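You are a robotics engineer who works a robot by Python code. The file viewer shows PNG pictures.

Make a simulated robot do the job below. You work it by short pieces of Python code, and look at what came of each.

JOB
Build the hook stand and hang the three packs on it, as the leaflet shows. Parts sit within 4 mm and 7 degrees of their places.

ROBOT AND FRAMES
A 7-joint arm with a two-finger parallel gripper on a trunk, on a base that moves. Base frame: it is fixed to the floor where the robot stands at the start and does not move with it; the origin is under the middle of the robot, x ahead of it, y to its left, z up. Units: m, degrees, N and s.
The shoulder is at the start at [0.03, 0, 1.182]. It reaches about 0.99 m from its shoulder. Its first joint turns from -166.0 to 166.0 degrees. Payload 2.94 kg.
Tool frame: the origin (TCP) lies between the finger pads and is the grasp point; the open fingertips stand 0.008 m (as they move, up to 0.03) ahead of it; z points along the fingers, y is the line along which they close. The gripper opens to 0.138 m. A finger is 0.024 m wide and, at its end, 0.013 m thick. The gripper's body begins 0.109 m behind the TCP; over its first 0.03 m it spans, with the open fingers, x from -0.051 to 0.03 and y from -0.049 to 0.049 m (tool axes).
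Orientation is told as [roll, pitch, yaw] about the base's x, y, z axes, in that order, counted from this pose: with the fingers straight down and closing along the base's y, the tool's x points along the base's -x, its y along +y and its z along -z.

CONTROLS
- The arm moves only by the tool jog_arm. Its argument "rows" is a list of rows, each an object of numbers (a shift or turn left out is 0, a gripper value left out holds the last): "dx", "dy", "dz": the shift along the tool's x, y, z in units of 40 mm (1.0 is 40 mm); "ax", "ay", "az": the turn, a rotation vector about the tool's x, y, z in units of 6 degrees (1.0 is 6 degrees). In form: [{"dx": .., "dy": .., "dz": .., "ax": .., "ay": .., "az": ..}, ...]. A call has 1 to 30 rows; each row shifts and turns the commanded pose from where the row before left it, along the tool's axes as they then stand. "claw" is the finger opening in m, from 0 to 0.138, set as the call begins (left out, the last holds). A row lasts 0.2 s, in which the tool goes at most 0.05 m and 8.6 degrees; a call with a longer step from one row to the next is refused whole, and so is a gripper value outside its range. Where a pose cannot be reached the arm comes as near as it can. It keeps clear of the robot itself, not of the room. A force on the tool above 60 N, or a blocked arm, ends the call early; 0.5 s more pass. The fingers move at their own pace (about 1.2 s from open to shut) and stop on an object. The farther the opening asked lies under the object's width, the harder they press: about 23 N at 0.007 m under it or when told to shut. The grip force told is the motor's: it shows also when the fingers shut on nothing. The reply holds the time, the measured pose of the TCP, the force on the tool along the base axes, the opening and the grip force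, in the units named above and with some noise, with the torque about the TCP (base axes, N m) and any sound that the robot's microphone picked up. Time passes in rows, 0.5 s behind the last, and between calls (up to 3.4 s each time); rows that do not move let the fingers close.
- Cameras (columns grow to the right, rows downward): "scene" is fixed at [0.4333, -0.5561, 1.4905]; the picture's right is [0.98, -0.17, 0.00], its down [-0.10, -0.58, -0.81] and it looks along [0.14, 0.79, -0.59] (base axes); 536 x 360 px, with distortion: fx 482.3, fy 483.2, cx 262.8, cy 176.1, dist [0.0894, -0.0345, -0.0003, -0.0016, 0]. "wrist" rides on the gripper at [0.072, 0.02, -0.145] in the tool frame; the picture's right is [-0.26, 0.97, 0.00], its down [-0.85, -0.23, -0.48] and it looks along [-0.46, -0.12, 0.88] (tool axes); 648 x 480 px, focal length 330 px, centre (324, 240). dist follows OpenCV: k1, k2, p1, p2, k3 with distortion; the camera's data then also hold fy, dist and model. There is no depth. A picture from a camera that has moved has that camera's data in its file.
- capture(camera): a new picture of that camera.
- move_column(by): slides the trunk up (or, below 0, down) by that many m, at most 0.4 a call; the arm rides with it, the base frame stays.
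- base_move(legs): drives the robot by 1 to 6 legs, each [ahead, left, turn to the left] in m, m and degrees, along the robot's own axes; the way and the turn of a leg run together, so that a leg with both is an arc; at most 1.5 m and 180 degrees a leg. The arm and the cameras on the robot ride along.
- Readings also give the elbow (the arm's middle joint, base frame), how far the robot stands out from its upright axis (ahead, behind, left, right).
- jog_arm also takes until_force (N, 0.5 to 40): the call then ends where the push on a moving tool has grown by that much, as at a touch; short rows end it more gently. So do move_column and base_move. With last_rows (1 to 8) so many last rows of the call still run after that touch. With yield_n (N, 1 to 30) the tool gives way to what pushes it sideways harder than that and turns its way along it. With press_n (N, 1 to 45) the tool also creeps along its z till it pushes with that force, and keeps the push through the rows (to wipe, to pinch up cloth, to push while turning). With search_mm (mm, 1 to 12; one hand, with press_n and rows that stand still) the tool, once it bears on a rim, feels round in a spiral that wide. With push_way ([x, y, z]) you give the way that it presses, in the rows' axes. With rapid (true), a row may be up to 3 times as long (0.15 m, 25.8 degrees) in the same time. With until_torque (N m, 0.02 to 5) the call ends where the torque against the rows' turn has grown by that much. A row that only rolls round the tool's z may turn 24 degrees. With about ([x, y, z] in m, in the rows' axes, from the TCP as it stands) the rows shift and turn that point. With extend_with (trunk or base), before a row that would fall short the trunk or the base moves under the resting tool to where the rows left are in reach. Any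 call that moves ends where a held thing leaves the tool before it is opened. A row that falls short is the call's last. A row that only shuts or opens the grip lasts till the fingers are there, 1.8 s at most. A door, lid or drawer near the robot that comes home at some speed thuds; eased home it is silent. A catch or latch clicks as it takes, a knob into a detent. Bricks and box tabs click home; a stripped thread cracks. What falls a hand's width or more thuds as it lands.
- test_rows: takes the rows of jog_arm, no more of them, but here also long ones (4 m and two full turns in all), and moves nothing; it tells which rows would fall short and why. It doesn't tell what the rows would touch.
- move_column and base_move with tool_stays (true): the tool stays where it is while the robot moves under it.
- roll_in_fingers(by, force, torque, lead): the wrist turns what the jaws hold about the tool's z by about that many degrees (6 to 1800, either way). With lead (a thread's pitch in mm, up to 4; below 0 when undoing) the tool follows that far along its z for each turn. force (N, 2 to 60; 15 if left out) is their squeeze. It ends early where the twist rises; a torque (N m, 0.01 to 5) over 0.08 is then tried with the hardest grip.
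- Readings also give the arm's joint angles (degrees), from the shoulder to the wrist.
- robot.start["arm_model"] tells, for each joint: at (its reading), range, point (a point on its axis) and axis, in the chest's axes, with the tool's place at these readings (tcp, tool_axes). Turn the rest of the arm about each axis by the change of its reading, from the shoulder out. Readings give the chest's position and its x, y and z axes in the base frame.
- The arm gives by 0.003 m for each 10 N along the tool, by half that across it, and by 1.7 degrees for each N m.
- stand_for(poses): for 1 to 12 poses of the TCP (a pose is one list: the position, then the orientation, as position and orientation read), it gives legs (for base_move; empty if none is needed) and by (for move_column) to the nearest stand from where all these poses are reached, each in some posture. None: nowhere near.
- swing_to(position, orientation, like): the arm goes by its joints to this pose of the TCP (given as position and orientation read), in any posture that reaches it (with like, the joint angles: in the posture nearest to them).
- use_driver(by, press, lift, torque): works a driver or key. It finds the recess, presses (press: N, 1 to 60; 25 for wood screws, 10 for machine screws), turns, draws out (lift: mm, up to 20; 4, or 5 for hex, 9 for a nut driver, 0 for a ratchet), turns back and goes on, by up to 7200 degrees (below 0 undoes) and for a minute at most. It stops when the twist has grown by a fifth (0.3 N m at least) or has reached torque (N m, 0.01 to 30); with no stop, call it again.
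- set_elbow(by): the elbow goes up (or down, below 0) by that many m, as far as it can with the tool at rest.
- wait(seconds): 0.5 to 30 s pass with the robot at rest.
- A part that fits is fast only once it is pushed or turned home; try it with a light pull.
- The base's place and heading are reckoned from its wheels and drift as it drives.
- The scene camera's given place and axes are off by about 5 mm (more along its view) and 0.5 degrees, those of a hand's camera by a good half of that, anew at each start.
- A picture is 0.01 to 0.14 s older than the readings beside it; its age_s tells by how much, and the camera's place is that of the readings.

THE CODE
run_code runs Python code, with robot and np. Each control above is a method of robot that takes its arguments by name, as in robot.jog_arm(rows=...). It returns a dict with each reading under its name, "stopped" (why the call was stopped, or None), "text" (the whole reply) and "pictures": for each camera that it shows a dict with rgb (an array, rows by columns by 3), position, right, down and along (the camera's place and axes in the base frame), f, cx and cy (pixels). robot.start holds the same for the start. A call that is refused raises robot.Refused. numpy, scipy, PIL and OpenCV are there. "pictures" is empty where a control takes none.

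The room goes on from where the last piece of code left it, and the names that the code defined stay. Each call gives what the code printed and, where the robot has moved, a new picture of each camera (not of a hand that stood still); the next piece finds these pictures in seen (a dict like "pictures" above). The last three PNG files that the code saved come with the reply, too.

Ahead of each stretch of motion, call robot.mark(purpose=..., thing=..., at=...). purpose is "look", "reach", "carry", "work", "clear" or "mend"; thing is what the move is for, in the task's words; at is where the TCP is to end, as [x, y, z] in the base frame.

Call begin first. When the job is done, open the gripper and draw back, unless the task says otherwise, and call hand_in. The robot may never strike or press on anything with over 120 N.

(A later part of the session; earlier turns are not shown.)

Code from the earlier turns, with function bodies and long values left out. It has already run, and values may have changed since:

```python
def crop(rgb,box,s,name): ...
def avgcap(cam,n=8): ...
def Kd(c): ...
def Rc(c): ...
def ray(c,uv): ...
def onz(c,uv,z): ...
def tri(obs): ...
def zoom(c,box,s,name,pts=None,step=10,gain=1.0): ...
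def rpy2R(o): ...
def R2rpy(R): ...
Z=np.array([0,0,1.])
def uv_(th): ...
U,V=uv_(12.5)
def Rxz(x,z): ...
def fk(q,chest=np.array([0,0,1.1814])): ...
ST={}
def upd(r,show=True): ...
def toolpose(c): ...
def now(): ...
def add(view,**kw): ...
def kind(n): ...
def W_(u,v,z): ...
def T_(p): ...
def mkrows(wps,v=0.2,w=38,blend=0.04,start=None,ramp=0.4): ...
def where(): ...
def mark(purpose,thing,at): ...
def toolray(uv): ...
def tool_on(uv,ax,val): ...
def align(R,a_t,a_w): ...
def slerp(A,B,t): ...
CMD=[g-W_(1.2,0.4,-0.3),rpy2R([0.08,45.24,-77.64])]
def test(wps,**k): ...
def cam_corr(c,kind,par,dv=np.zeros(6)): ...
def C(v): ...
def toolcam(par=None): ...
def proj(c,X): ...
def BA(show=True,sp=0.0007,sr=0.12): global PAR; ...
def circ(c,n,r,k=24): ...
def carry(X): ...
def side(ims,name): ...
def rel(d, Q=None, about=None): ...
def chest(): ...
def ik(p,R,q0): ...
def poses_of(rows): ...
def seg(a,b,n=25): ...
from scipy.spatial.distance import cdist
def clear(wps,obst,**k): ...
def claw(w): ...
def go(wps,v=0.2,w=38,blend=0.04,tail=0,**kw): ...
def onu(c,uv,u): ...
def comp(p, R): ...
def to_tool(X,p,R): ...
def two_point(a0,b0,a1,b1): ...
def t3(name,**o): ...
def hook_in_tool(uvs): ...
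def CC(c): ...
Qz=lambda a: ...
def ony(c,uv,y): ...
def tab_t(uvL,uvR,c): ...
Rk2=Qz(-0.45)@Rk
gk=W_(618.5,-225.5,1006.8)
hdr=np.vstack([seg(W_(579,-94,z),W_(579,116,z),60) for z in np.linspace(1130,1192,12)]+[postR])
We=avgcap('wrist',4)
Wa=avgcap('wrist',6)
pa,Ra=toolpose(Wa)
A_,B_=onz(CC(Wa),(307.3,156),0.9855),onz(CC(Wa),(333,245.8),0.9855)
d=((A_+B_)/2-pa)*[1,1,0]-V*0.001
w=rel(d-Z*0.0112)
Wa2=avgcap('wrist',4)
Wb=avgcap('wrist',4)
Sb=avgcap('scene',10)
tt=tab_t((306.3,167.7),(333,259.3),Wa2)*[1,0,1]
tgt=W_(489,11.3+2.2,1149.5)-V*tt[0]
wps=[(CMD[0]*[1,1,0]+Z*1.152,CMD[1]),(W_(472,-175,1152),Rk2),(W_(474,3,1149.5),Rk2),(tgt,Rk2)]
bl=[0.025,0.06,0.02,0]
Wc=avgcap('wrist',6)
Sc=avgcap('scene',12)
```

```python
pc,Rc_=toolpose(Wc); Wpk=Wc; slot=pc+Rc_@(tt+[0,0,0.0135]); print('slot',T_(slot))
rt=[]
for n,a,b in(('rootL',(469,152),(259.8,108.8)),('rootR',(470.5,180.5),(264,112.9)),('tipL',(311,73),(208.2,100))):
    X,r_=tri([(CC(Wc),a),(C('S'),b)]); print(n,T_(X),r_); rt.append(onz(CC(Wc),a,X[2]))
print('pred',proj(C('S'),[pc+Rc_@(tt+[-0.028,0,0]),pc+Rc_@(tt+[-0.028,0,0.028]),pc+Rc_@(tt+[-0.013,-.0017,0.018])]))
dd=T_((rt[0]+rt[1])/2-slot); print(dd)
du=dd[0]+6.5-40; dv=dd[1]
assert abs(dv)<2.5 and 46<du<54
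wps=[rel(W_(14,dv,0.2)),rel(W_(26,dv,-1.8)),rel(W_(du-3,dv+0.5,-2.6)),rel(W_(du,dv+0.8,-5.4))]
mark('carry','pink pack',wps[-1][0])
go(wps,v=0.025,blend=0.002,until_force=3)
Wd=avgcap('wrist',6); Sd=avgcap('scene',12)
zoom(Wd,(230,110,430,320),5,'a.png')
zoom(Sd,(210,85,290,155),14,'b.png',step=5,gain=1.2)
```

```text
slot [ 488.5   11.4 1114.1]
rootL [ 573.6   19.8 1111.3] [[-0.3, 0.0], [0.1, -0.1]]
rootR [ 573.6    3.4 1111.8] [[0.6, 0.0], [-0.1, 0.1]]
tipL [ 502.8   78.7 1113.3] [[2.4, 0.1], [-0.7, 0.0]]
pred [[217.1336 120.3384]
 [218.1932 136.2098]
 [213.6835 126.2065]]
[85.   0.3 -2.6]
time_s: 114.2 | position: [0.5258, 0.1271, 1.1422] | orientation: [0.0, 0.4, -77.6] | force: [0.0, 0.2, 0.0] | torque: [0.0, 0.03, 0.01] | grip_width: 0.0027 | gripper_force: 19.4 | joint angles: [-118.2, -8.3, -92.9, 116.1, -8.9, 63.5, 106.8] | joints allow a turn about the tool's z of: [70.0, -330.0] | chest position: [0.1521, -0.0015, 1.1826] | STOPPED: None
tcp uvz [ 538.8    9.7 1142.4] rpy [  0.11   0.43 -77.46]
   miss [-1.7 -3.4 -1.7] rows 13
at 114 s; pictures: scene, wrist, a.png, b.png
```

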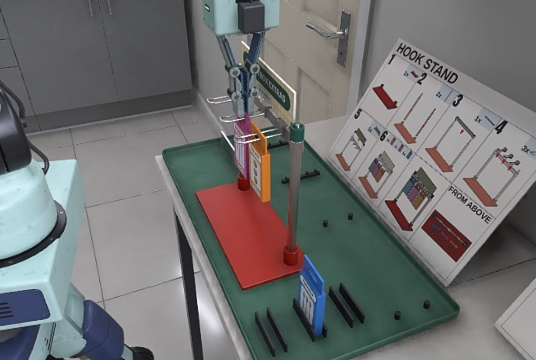

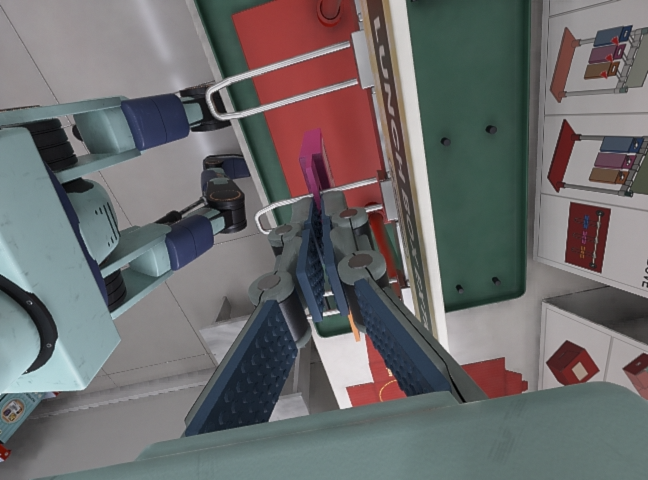

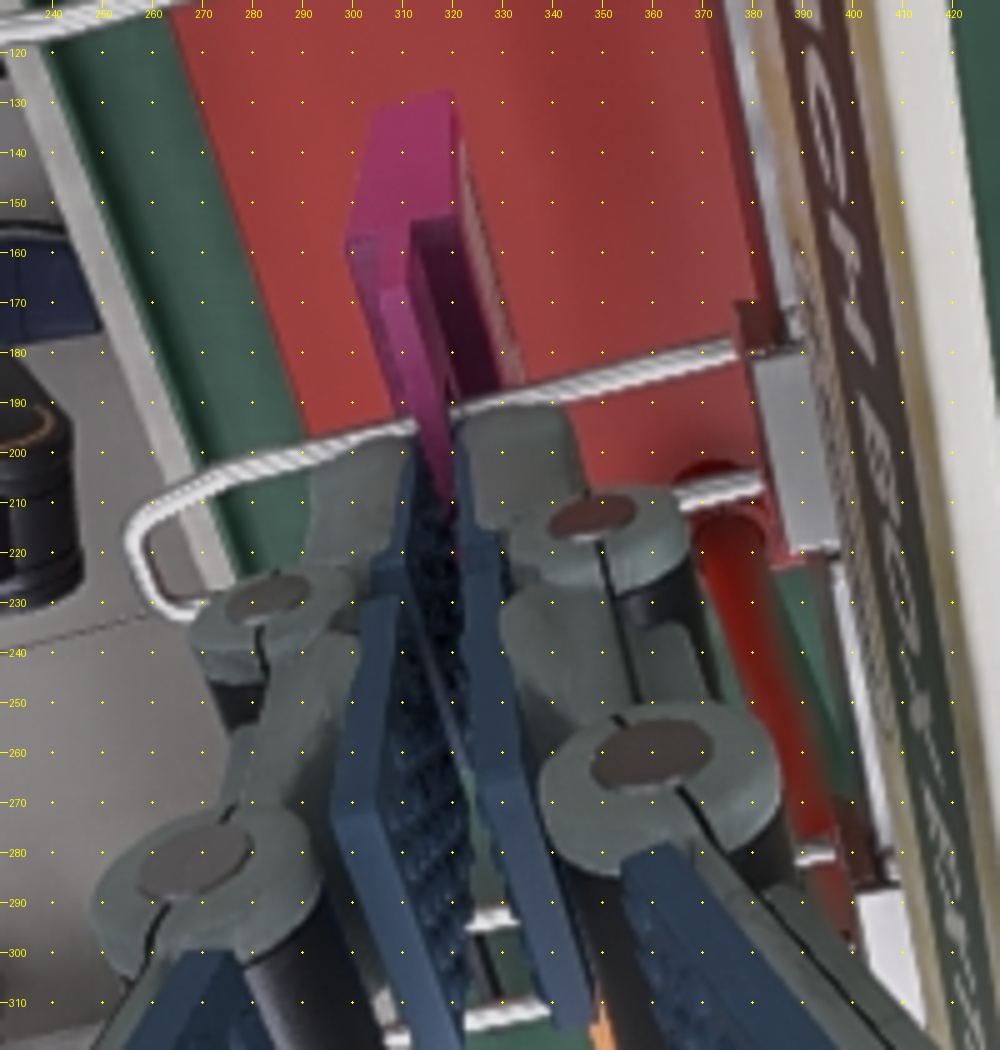

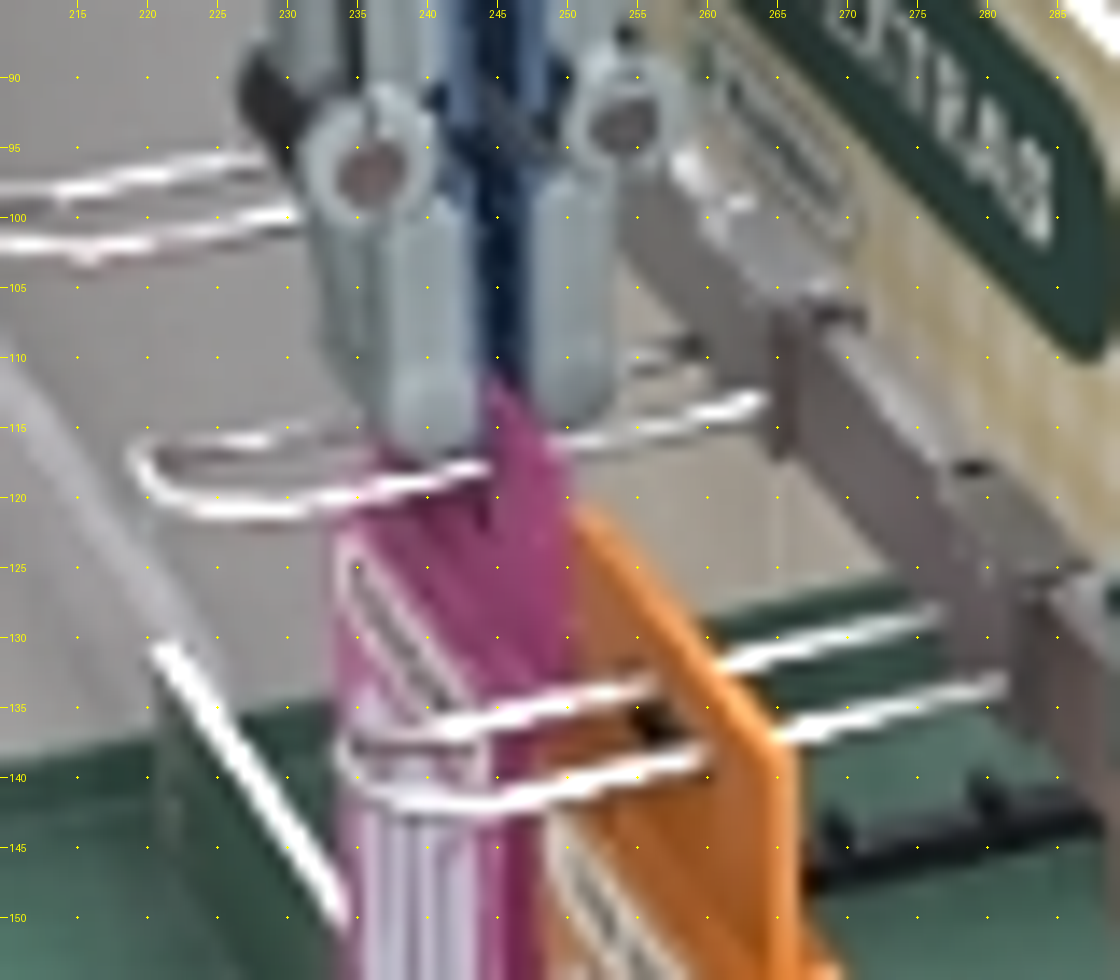

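```python
pd_,Rd_=toolpose(Wd); tabc=pd_+Rd_@tt
for n,uv,z in(('tip',(257.7,223.5),1.1138),('rootL',(377,179),1.112),('rootR',(382,205.7),1.112),('clipFL',(379.8,182),1.126),('clipFR',(387.5,220.3),1.126)):
    print(n,T_(onz(CC(Wd),uv,z)-tabc))
gk=W_(554,-226,1019)
wps=[(CMD[0]+Z*0.035,CMD[1]),(W_(515,-110,1180),Rk2),(W_(545,-232,1150),Rk2),(gk*[1,1,0]+Z*1.08,Rk2),(gk,Rk2)]
bl=[0.012,0.05,0.04,0.03,0]
test(wps,blend=bl,v=0.18)
for p,R in poses_of(mkrows(wps,start=tuple(CMD),blend=bl,v=0.18)):
    print(T_(p),'cam',round(1e3*cdist([p+R@[0.078,0.02,-0.155]],hdr).min()),'fing',round(1e3*cdist(seg(p-0.06*R[:,2],p+0.028*R[:,2]),hdr).min()))
clear(wps,hdr,blend=bl,v=0.18); print(ST['r']['elbow'])
```

```text
tip [-37.8   1.6  -8.8]
rootL [ 33.6   8.9 -10.6]
rootR [ 33.4  -7.2 -10.6]
clipFL [33.4 11.8  3.4]
clipFR [ 33.5 -10.1   3.4]
14 every row is in reach
[ 540.5   13.1 1152.9] cam 117 fing 39
[ 539.9   10.1 1176.2] cam 140 fing 39
[ 533.3  -21.4 1179.4] cam 145 fing 46
[ 526.2  -55.8 1179.6] cam 146 fing 53
[ 521.   -90.1 1178.8] cam 147 fing 58
[ 521.1 -123.9 1175.1] cam 143 fing 61
[ 526.6 -157.3 1168.4] cam 135 fing 75
[ 534.8 -190.5 1160.2] cam 127 fing 97
[ 542.4 -218.6 1148.2] cam 122 fing 120
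[ 548.3 -229.2 1123.5] cam 104 fing 129
[ 552.4 -227.1 1089.1] cam 76 fing 126
[ 554.  -226.  1054.1] cam 57 fing 125
[ 554.  -226.  1027.8] cam 54 fing 125
[ 554. -226. 1019.] cam 53 fing 125
[ 540.5   13.1 1152.9] [-115.   -7.  -90.  115.   -7.   65.  106.] fore 236 wrist 80 cam 107 fing 39
[ 539.9   10.1 1176.2] [-102.   -6.  -77.  112.   -6.   69.  105.] fore 259 wrist 101 cam 131 fing 39
[ 533.3  -21.4 1179.4] [-98. -13. -73. 114. -13.  71. 107.] fore 263 wrist 107 cam 135 fing 46
[ 526.2  -55.8 1179.6] [-93. -17. -71. 115. -17.  72. 106.] fore 265 wrist 110 cam 136 fing 53
[ 521.   -90.1 1178.8] [-90. -20. -71. 115. -20.  73. 104.] fore 265 wrist 112 cam 137 fing 58
[ 521.1 -123.9 1175.1] [-89. -22. -75. 115. -22.  73. 101.] fore 263 wrist 113 cam 133 fing 61
[ 526.6 -157.3 1168.4] [-91. -23. -81. 113. -24.  72.  97.] fore 262 wrist 118 cam 125 fing 75
[ 534.8 -190.5 1160.2] [-95. -25. -88. 111. -26.  72.  94.] fore 263 wrist 131 cam 118 fing 97
[ 542.4 -218.6 1148.2] [-99. -27. -94. 109. -29.  72.  92.] fore 263 wrist 145 cam 115 fing 120
[ 548.3 -229.2 1123.5] [-102.  -30.  -99.  109.  -32.   69.   93.] fore 246 wrist 144 cam 100 fing 129
[ 552.4 -227.1 1089.1] [-106.  -32. -103.  112.  -35.   65.   95.] fore 217 wrist 136 cam 75 fing 126
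[ 554.  -226.  1054.1] [-109.  -34. -107.  114.  -38.   61.   98.] fore 190 wrist 126 cam 61 fing 125
[ 554.  -226.  1027.8] [-112.  -36. -110.  116.  -41.   58.  100.] fore 172 wrist 125 cam 58 fing 125
[ 554. -226. 1019.] [-113.  -37. -112.  116.  -42.   57.  101.] fore 167 wrist 125 cam 54 fing 125
[0.2365, -0.0328, 1.5398]
at 114 s; pictures: scene, wrist
```

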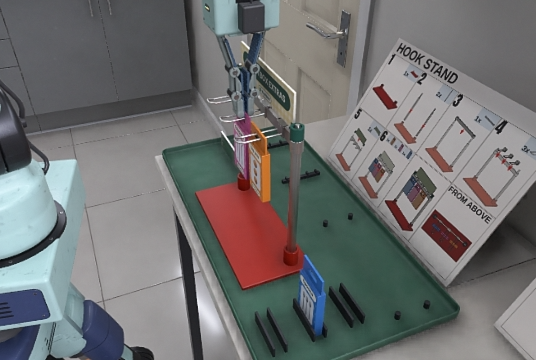

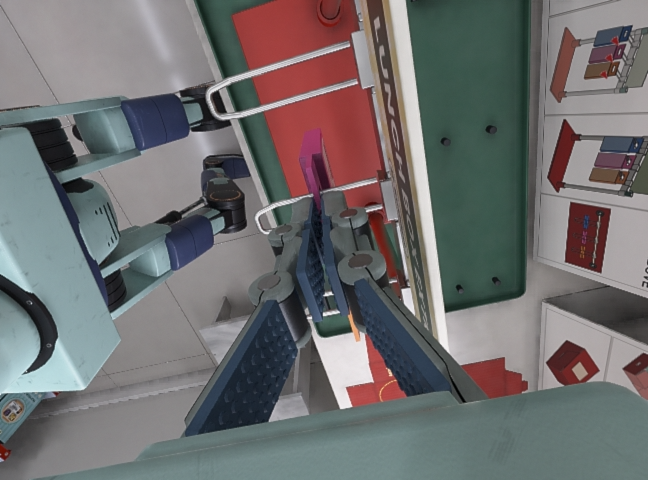

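```python
mark('clear','pink pack',wps[0][0])
claw(0.014)
mark('reach','blue pack',gk)
go(wps,v=0.18,blend=bl)
Wa=avgcap('wrist',6); Sa=avgcap('scene',10)
zoom(Wa,(280,135,360,270),7,'a.png')
```

```text
time_s: 114.8 | position: [0.5257, 0.1273, 1.1421] | orientation: [0.2, 0.3, -77.6] | force: [-0.3, 0.1, -0.5] | mean force: [0.27, 0.49, -0.16] | torque: [0.03, -0.01, -0.04] | grip_width: 0.0136 | gripper_force: 0.0 | joint angles: [-118.1, -8.2, -92.8, 116.2, -8.8, 63.4, 106.8] | joints allow a turn about the tool's z of: [70.0, -330.0] | chest position: [0.152, -0.0015, 1.1826] | STOPPED: None
time_s: 118.1 | position: [0.5929, -0.103, 1.0174] | orientation: [0.2, 0.4, -77.6] | force: [0.7, -0.1, -0.2] | torque: [0.01, -0.01, -0.02] | grip_width: 0.0136 | gripper_force: 0.1 | joint angles: [-112.8, -37.9, -111.9, 115.5, -42.6, 56.6, 100.1] | joints allow a turn about the tool's z of: [90.0, -290.0] | chest position: [0.152, -0.0015, 1.1828] | STOPPED: None
tcp uvz [ 554.4 -229.4 1016.7] rpy [  0.16   0.36 -77.72]
   miss [ 0.4 -3.4 -2.3] rows 14
at 118 s; pictures: scene, wrist, a.png
```

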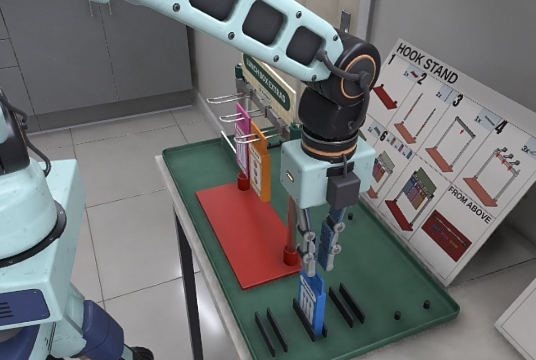

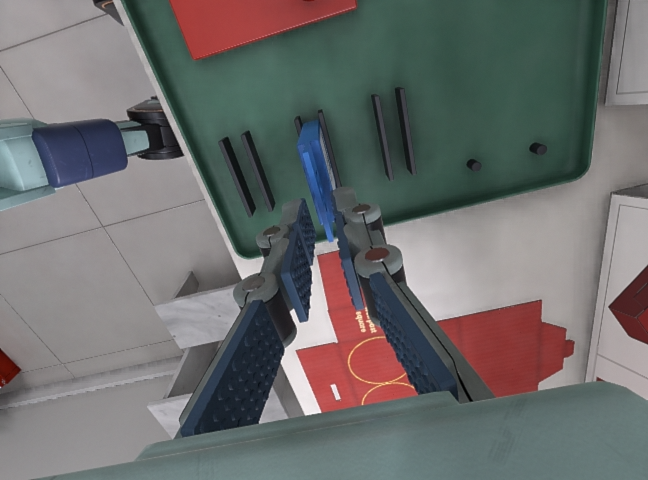

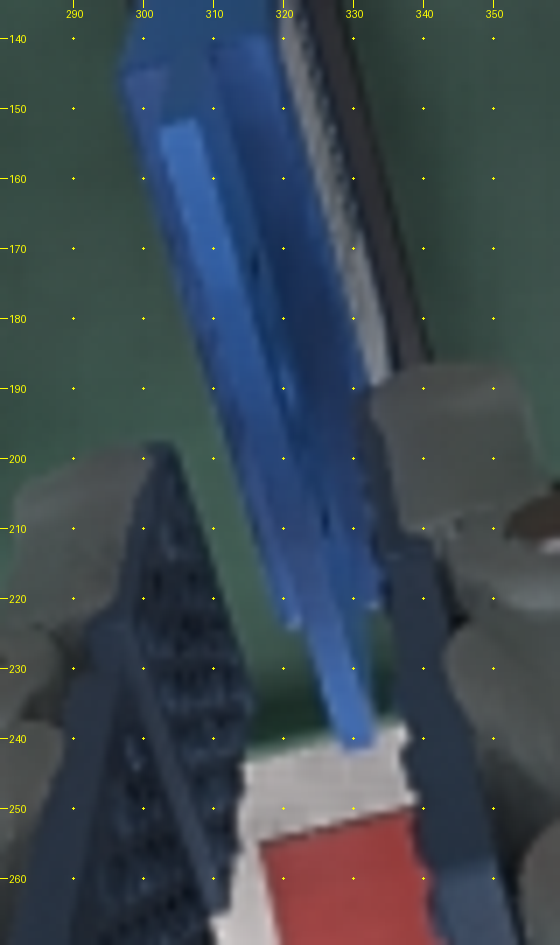

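```python
pa,Ra=toolpose(Wa)
A_,B_=onz(CC(Wa),(305,152),0.985),onz(CC(Wa),(330.7,241.4),0.985); print(T_(A_),T_(B_),np.linalg.norm(A_-B_))
d=((A_+B_)/2-pa)*[1,1,0]-V*0.004; print(T_(d))
w=rel(d-Z*0.0128); mark('reach','blue pack',w[0])
go([w],v=0.05)
Wa2=avgcap('wrist',4)
claw(0.0); pg,Rg=where(); Wb=avgcap('wrist',4); Sb=avgcap('scene',10)
side([zoom(Wa2,(280,150,360,290),7,'a.png'),zoom(Wb,(280,150,360,290),7,'a.png')],'a.png')
zoom(Sb,(290,240,340,305),15,'b.png',step=5,gain=1.2)
```

```text
[ 554.4 -194.9  985. ] [ 553.8 -250.1  985. ] 0.05521706390343097
[-0.3  2.9 -0. ]
time_s: 119.1 | position: [0.5903, -0.0991, 1.0032] | orientation: [0.2, 0.4, -77.6] | force: [0.0, 0.5, 0.1] | torque: [0.0, 0.01, 0.03] | grip_width: 0.0136 | gripper_force: 0.0 | joint angles: [-114.2, -38.8, -113.5, 116.5, -44.0, 54.9, 101.6] | joints allow a turn about the tool's z of: [90.0, -290.0] | chest position: [0.152, -0.0015, 1.1828] | STOPPED: None
tcp uvz [ 554.8 -224.8 1003.2] rpy [  0.16   0.47 -77.56]
   miss [ 1.1 -1.6 -3. ] rows 3
time_s: 119.9 | position: [0.5902, -0.0991, 1.0033] | orientation: [0.2, 0.4, -77.6] | force: [-0.3, -0.6, 0.7] | mean force: [-0.33, -0.01, 0.13] | torque: [-0.01, 0.04, 0.03] | grip_width: 0.0027 | gripper_force: 20.4 | joint angles: [-114.1, -38.8, -113.5, 116.5, -44.0, 54.9, 101.6] | joints allow a turn about the tool's z of: [90.0, -290.0] | chest position: [0.152, -0.0015, 1.1828] | STOPPED: None
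tcp uvz [ 554.8 -224.8 1003.2] rpy [  0.19   0.46 -77.57]
at 120 s; pictures: scene, wrist, a.png, b.png
```

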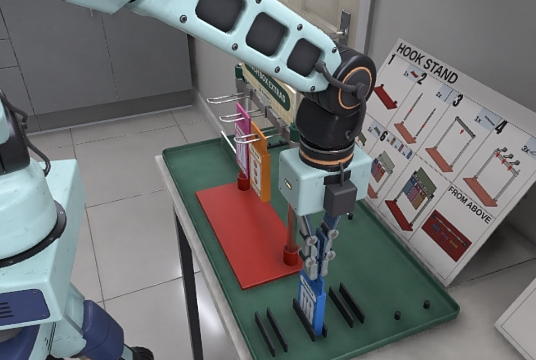

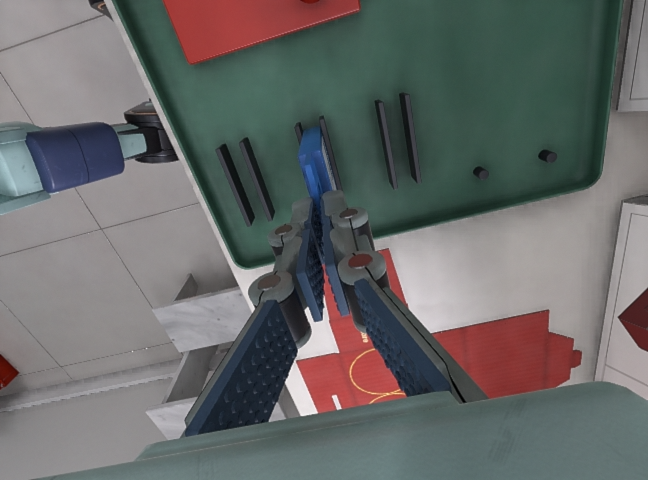

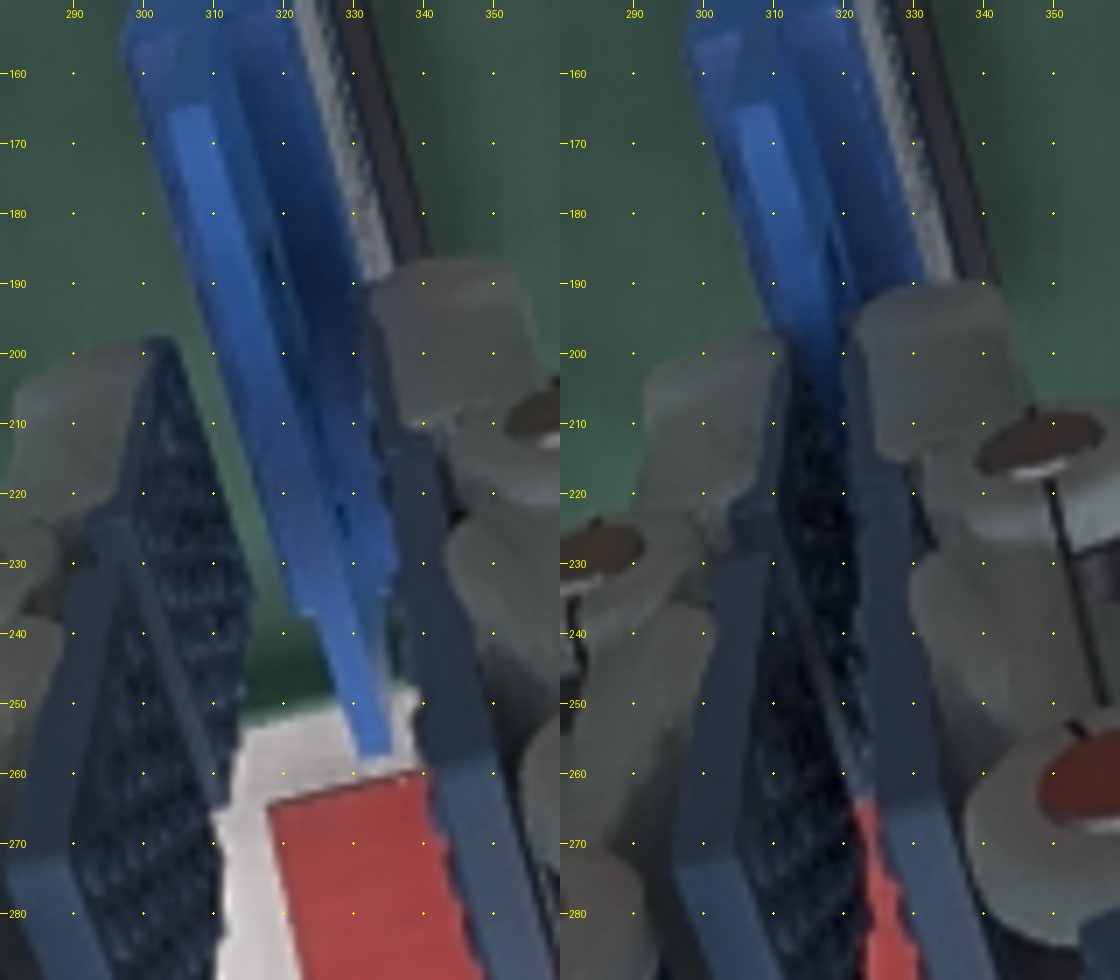

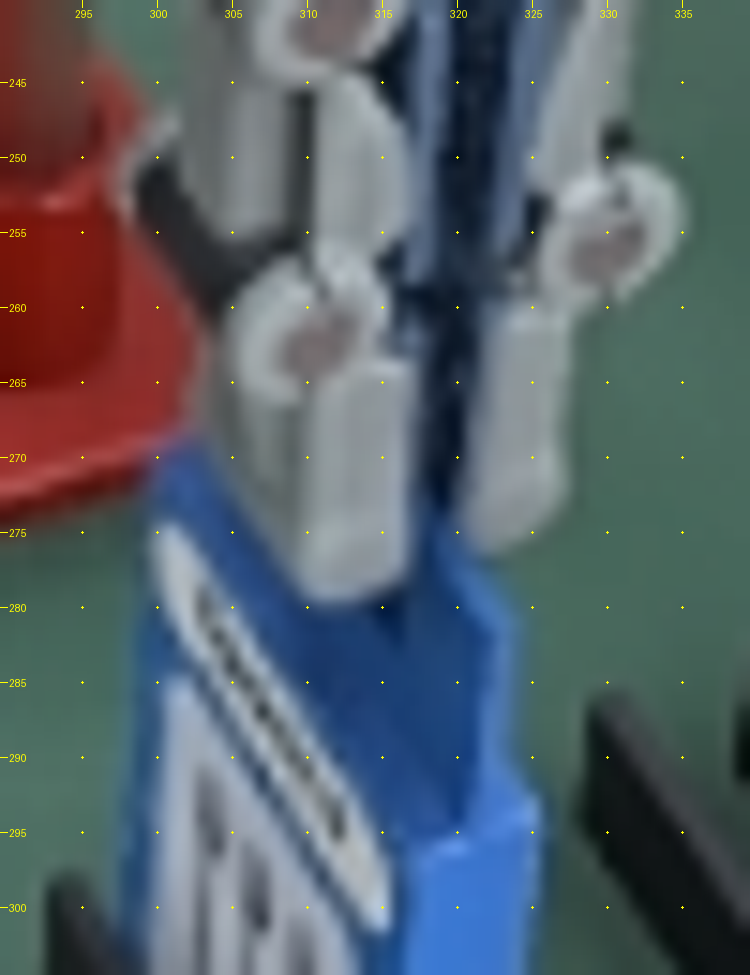

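```python
tt=np.array([(tool_on((307.3,164.3),2,0.0184)[0]-27.9)/1e3,0,0.0184]); print(tt*1e3)
tgt=W_(490,78.6+2.0,1148.8)-V*tt[0]
wps=[(CMD[0]+Z*0.06,CMD[1]),(W_(474,-150,1149),Rk2),(W_(476,70,1149),Rk2),(tgt,Rk2)]
bl=[0.025,0.04,0.02,0]
ps=poses_of(mkrows(wps,start=tuple(CMD),blend=bl,v=0.17))
cm=min(cdist([p+R@[0.078,0.02,-0.155]],hdr).min() for p,R in ps); print('cam',cm)
t_=robot.test_rows(rows=mkrows(wps,start=tuple(CMD),blend=bl,v=0.17))['text']; print(t_)
if cm>0.04 and 'every row' in t_:
    mark('carry','blue pack',tgt)
    go(wps,v=0.17,blend=bl)
    Wc=avgcap('wrist',6); Sc=avgcap('scene',12)
    zoom(Wc,(280,90,490,250),5,'a.png')
    zoom(Sc,(180,70,260,135),14,'b.png',step=5,gain=1.2)
```

```text
[ 3.134  0.    18.4  ]
cam 0.04825174652734922
every row is in reach
time_s: 123.3 | position: [0.463, 0.1796, 1.1483] | orientation: [0.0, 0.2, -77.6] | force: [-0.1, 0.2, -0.3] | torque: [-0.01, 0.0, 0.02] | grip_width: 0.0027 | gripper_force: 20.0 | joint angles: [-86.0, -7.2, -49.9, 121.0, -6.0, 63.7, 116.5] | joints allow a turn about the tool's z of: [50.0, -350.0] | chest position: [0.1504, -0.0003, 1.1835] | STOPPED: None
tcp uvz [ 489.5   73.7 1147.7] rpy [  0.06   0.21 -77.61]
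   miss [-0.5 -3.7 -1.1] rows 15
at 123 s; pictures: scene, wrist, a.png, b.png
```

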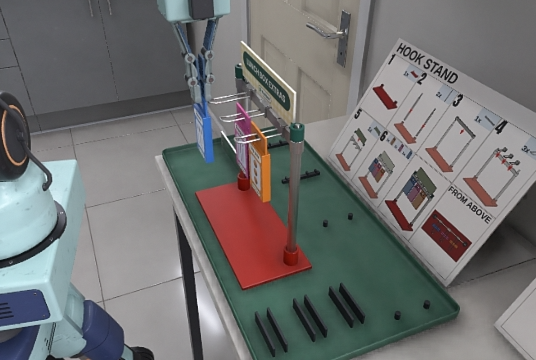

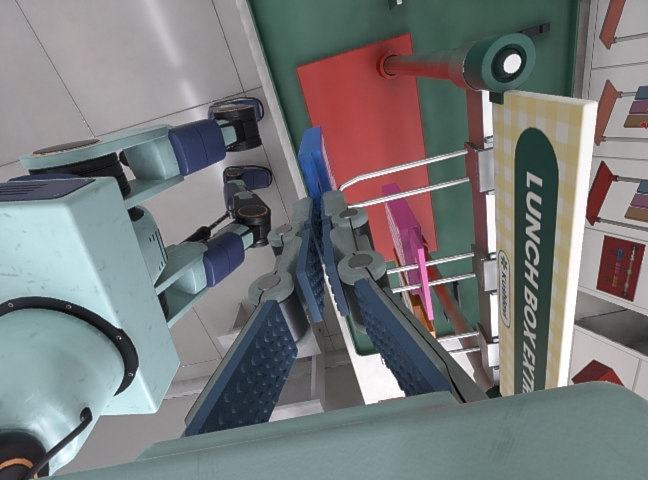

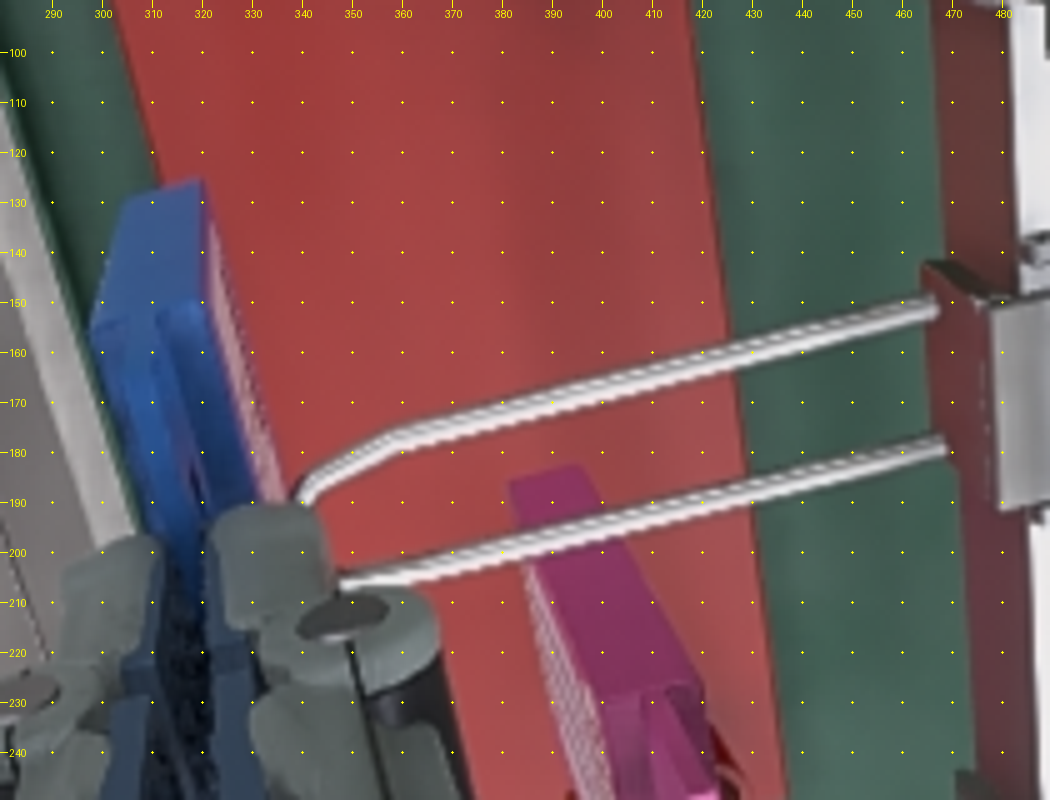

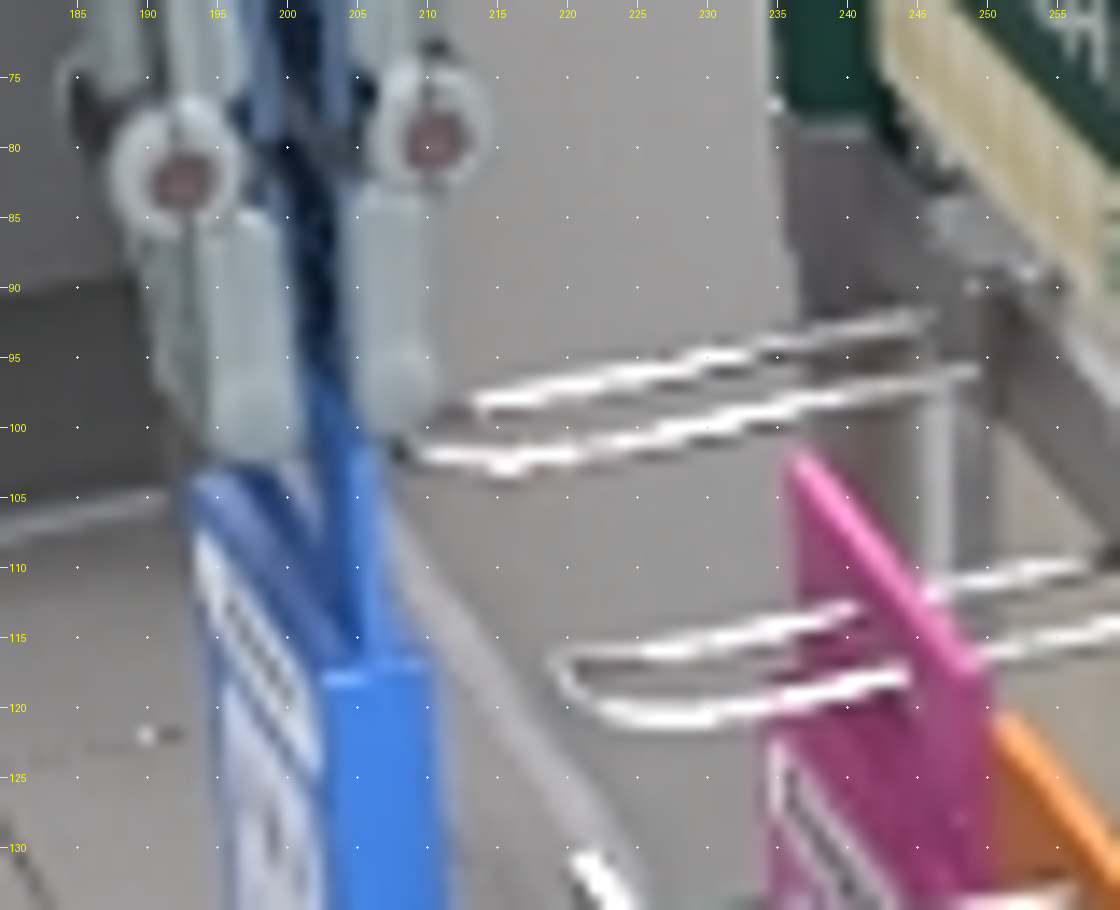

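```python
pc,Rc_=toolpose(Wc); Wbl=Wc; slot=pc+Rc_@(tt+[0,0,0.0135]); print('slot',T_(slot))
rt=[]
for n,a,b in(('rootL',(467,150.8),(246,91.9)),('rootR',(468.5,178.7),(249.5,95.9))):
    X,r_=tri([(CC(Wc),a),(C('S'),b)]); print(n,T_(X),r_); rt.append(onz(CC(Wc),a,X[2]))
print('pred',proj(C('S'),[pc+Rc_@(tt+[-0.028,0,0]),pc+Rc_@(tt+[-0.028,0,0.028]),pc+Rc_@(tt+[-0.013,-.0017,0.018])]))
dd=T_((rt[0]+rt[1])/2-slot); print(dd)
```

```text
slot [ 489.5   77.  1115.8]
rootL [ 574.    84.6 1111.8] [[0.8, -0.0], [-0.2, 0.1]]
rootR [ 574.    68.4 1111.6] [[1.1, 0.0], [-0.3, 0.1]]
pred [[204.5642 100.4417]
 [205.8335 115.8438]
 [201.6567 106.5353]]
[84.  -0.3 -4.1]
at 123 s; pictures: none, as the robot has not moved
```

```python
du=dd[0]+6.2-40; dv=0.3
wps=[rel(W_(13,dv,-0.6)),rel(W_(25,dv,-2.8)),rel(W_(du-3,dv+0.5,-3.6)),rel(W_(du,dv+0.8,-6.0))]
mark('carry','blue pack',wps[-1][0])
go(wps,v=0.025,blend=0.002,until_force=3)
Wd=avgcap('wrist',6); Sd=avgcap('scene',12)
zoom(Wd,(230,110,430,320),5,'a.png')
zoom(Sd,(195,70,275,140),14,'b.png',step=5,gain=1.2)
```

```text
time_s: 127.3 | position: [0.5106, 0.1896, 1.1404] | orientation: [0.1, 0.2, -77.6] | force: [-0.3, -0.1, 1.1] | torque: [-0.03, 0.01, 0.01] | grip_width: 0.0027 | gripper_force: 20.2 | joint angles: [-135.4, -18.6, -93.5, 113.9, -20.3, 66.2, 127.7] | joints allow a turn about the tool's z of: [60.0, -340.0] | chest position: [0.1503, -0.0004, 1.1838] | STOPPED: None
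tcp uvz [ 538.2   74.3 1141.5] rpy [  0.01   0.11 -77.64]
   miss [-2.  -4.2 -1.3] rows 13
at 127 s; pictures: scene, wrist, a.png, b.png
```

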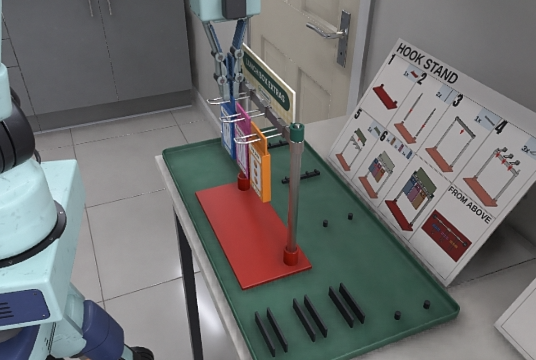

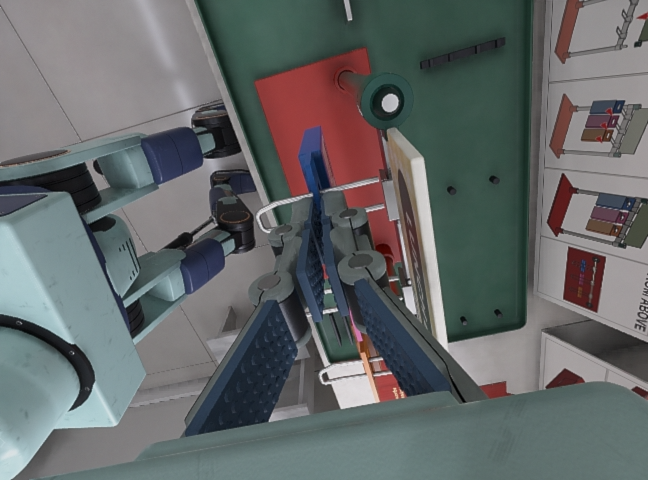

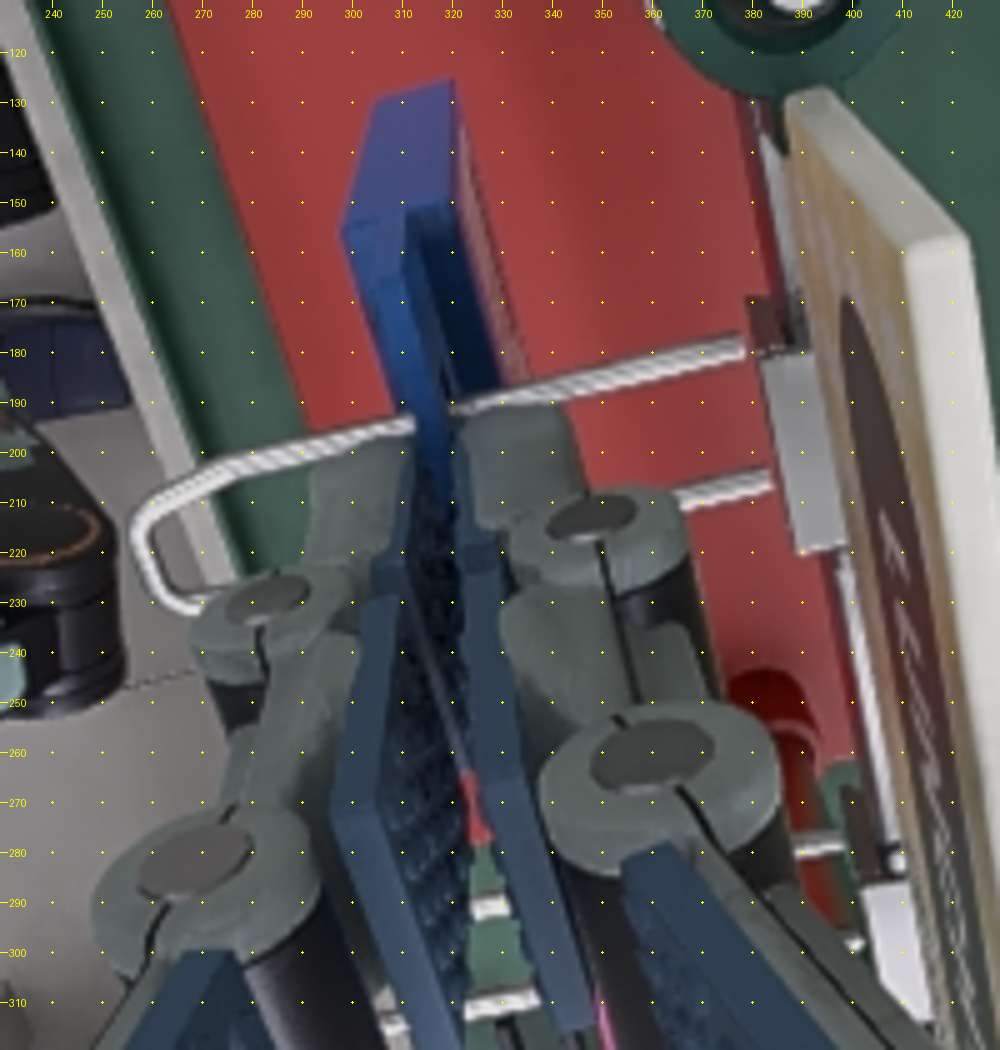

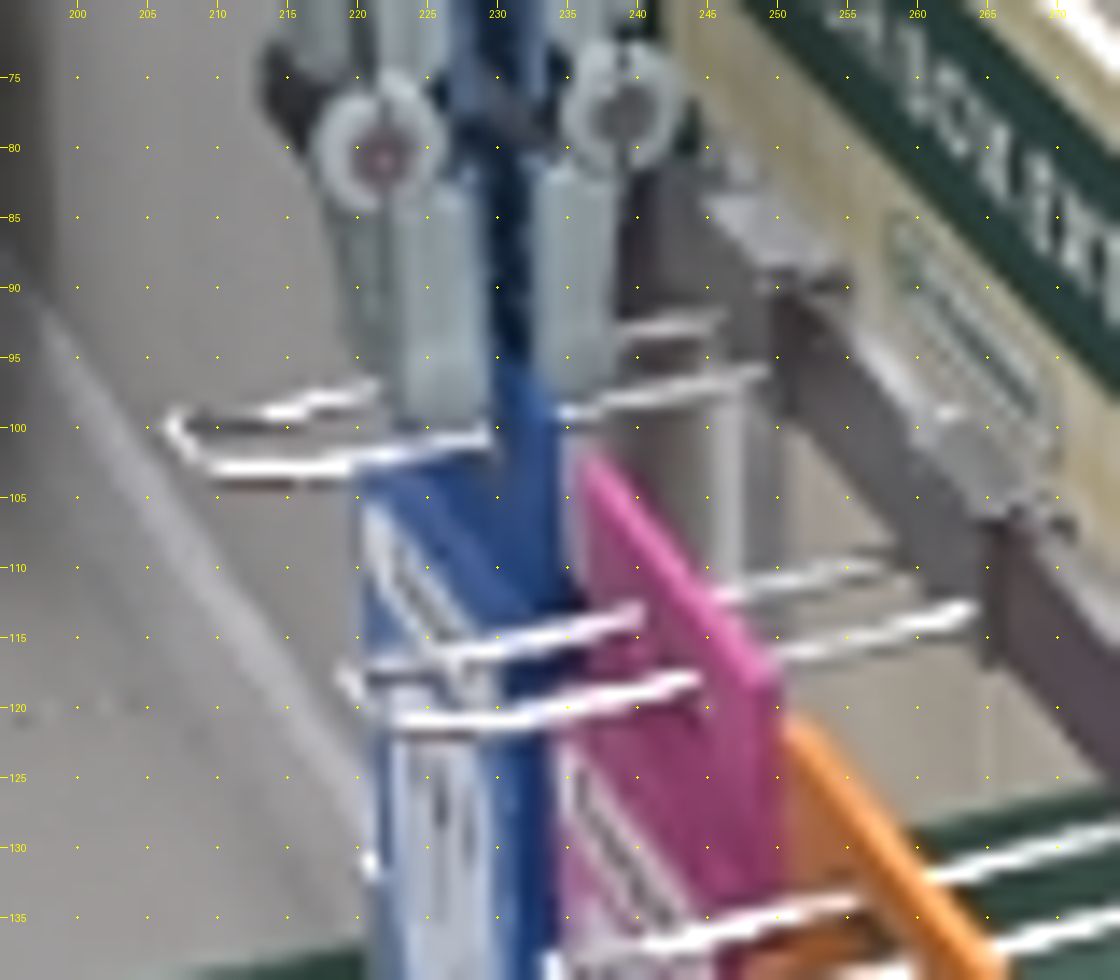

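```python
end=W_(470,25,1275)
mark('clear','blue pack',end)
claw(0.014)
go([(CMD[0]+Z*0.035,CMD[1]),(W_(510,62,1225),Rk2)],v=0.16,blend=0.015)
Wf1=avgcap('wrist',6)
go([(end,Rk2)],v=0.14,claw=0.09)
Wf=avgcap('wrist',8); Sf=avgcap('scene',14)
zoom(Wf1,(300,40,500,340),4,'a.png',gain=1.1)
zoom(Sf,(185,30,325,300),4.4,'b.png',gain=1.15)
zoom(Wf,(300,20,500,320),4,'c.png',gain=1.1)
```

```text
time_s: 127.8 | position: [0.5107, 0.1896, 1.1405] | orientation: [0.1, 0.2, -77.6] | force: [0.4, -0.7, -0.3] | mean force: [-0.04, -0.11, 0.42] | torque: [-0.01, 0.0, 0.0] | grip_width: 0.0139 | gripper_force: 0.0 | joint angles: [-135.3, -18.6, -93.4, 113.9, -20.2, 66.2, 127.7] | joints allow a turn about the tool's z of: [60.0, -340.0] | chest position: [0.1503, -0.0004, 1.1838] | STOPPED: None
time_s: 129.3 | position: [0.4855, 0.1666, 1.2206] | orientation: [0.1, 0.2, -77.6] | force: [-0.2, 0.3, 0.4] | torque: [0.0, 0.05, 0.03] | grip_width: 0.0139 | gripper_force: 0.1 | joint angles: [-111.1, -20.3, -66.2, 109.3, -18.7, 79.5, 127.3] | joints allow a turn about the tool's z of: [60.0, -340.0] | chest position: [0.1504, -0.0003, 1.1838] | STOPPED: None
tcp uvz [ 508.7   57.8 1222.8] rpy [  0.12   0.19 -77.5 ]
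   miss [-1.3 -4.2 -2.2] rows 5
time_s: 130.8 | position: [0.4545, 0.1205, 1.2721] | orientation: [0.0, 0.2, -77.6] | force: [0.1, -0.1, 0.3] | torque: [-0.03, -0.02, 0.01] | grip_width: 0.0895 | gripper_force: 0.0 | joint angles: [-100.7, -29.7, -50.6, 108.8, -22.4, 90.9, 131.3] | joints allow a turn about the tool's z of: [60.0, -340.0] | chest position: [0.1497, -0.0014, 1.1834] | STOPPED: None
tcp uvz [ 467.7   19.8 1273.4] rpy [  0.04   0.18 -77.48]
   miss [-2.3 -5.2 -1.6] rows 5
at 131 s; pictures: scene, wrist, a.png, b.png, c.png
```

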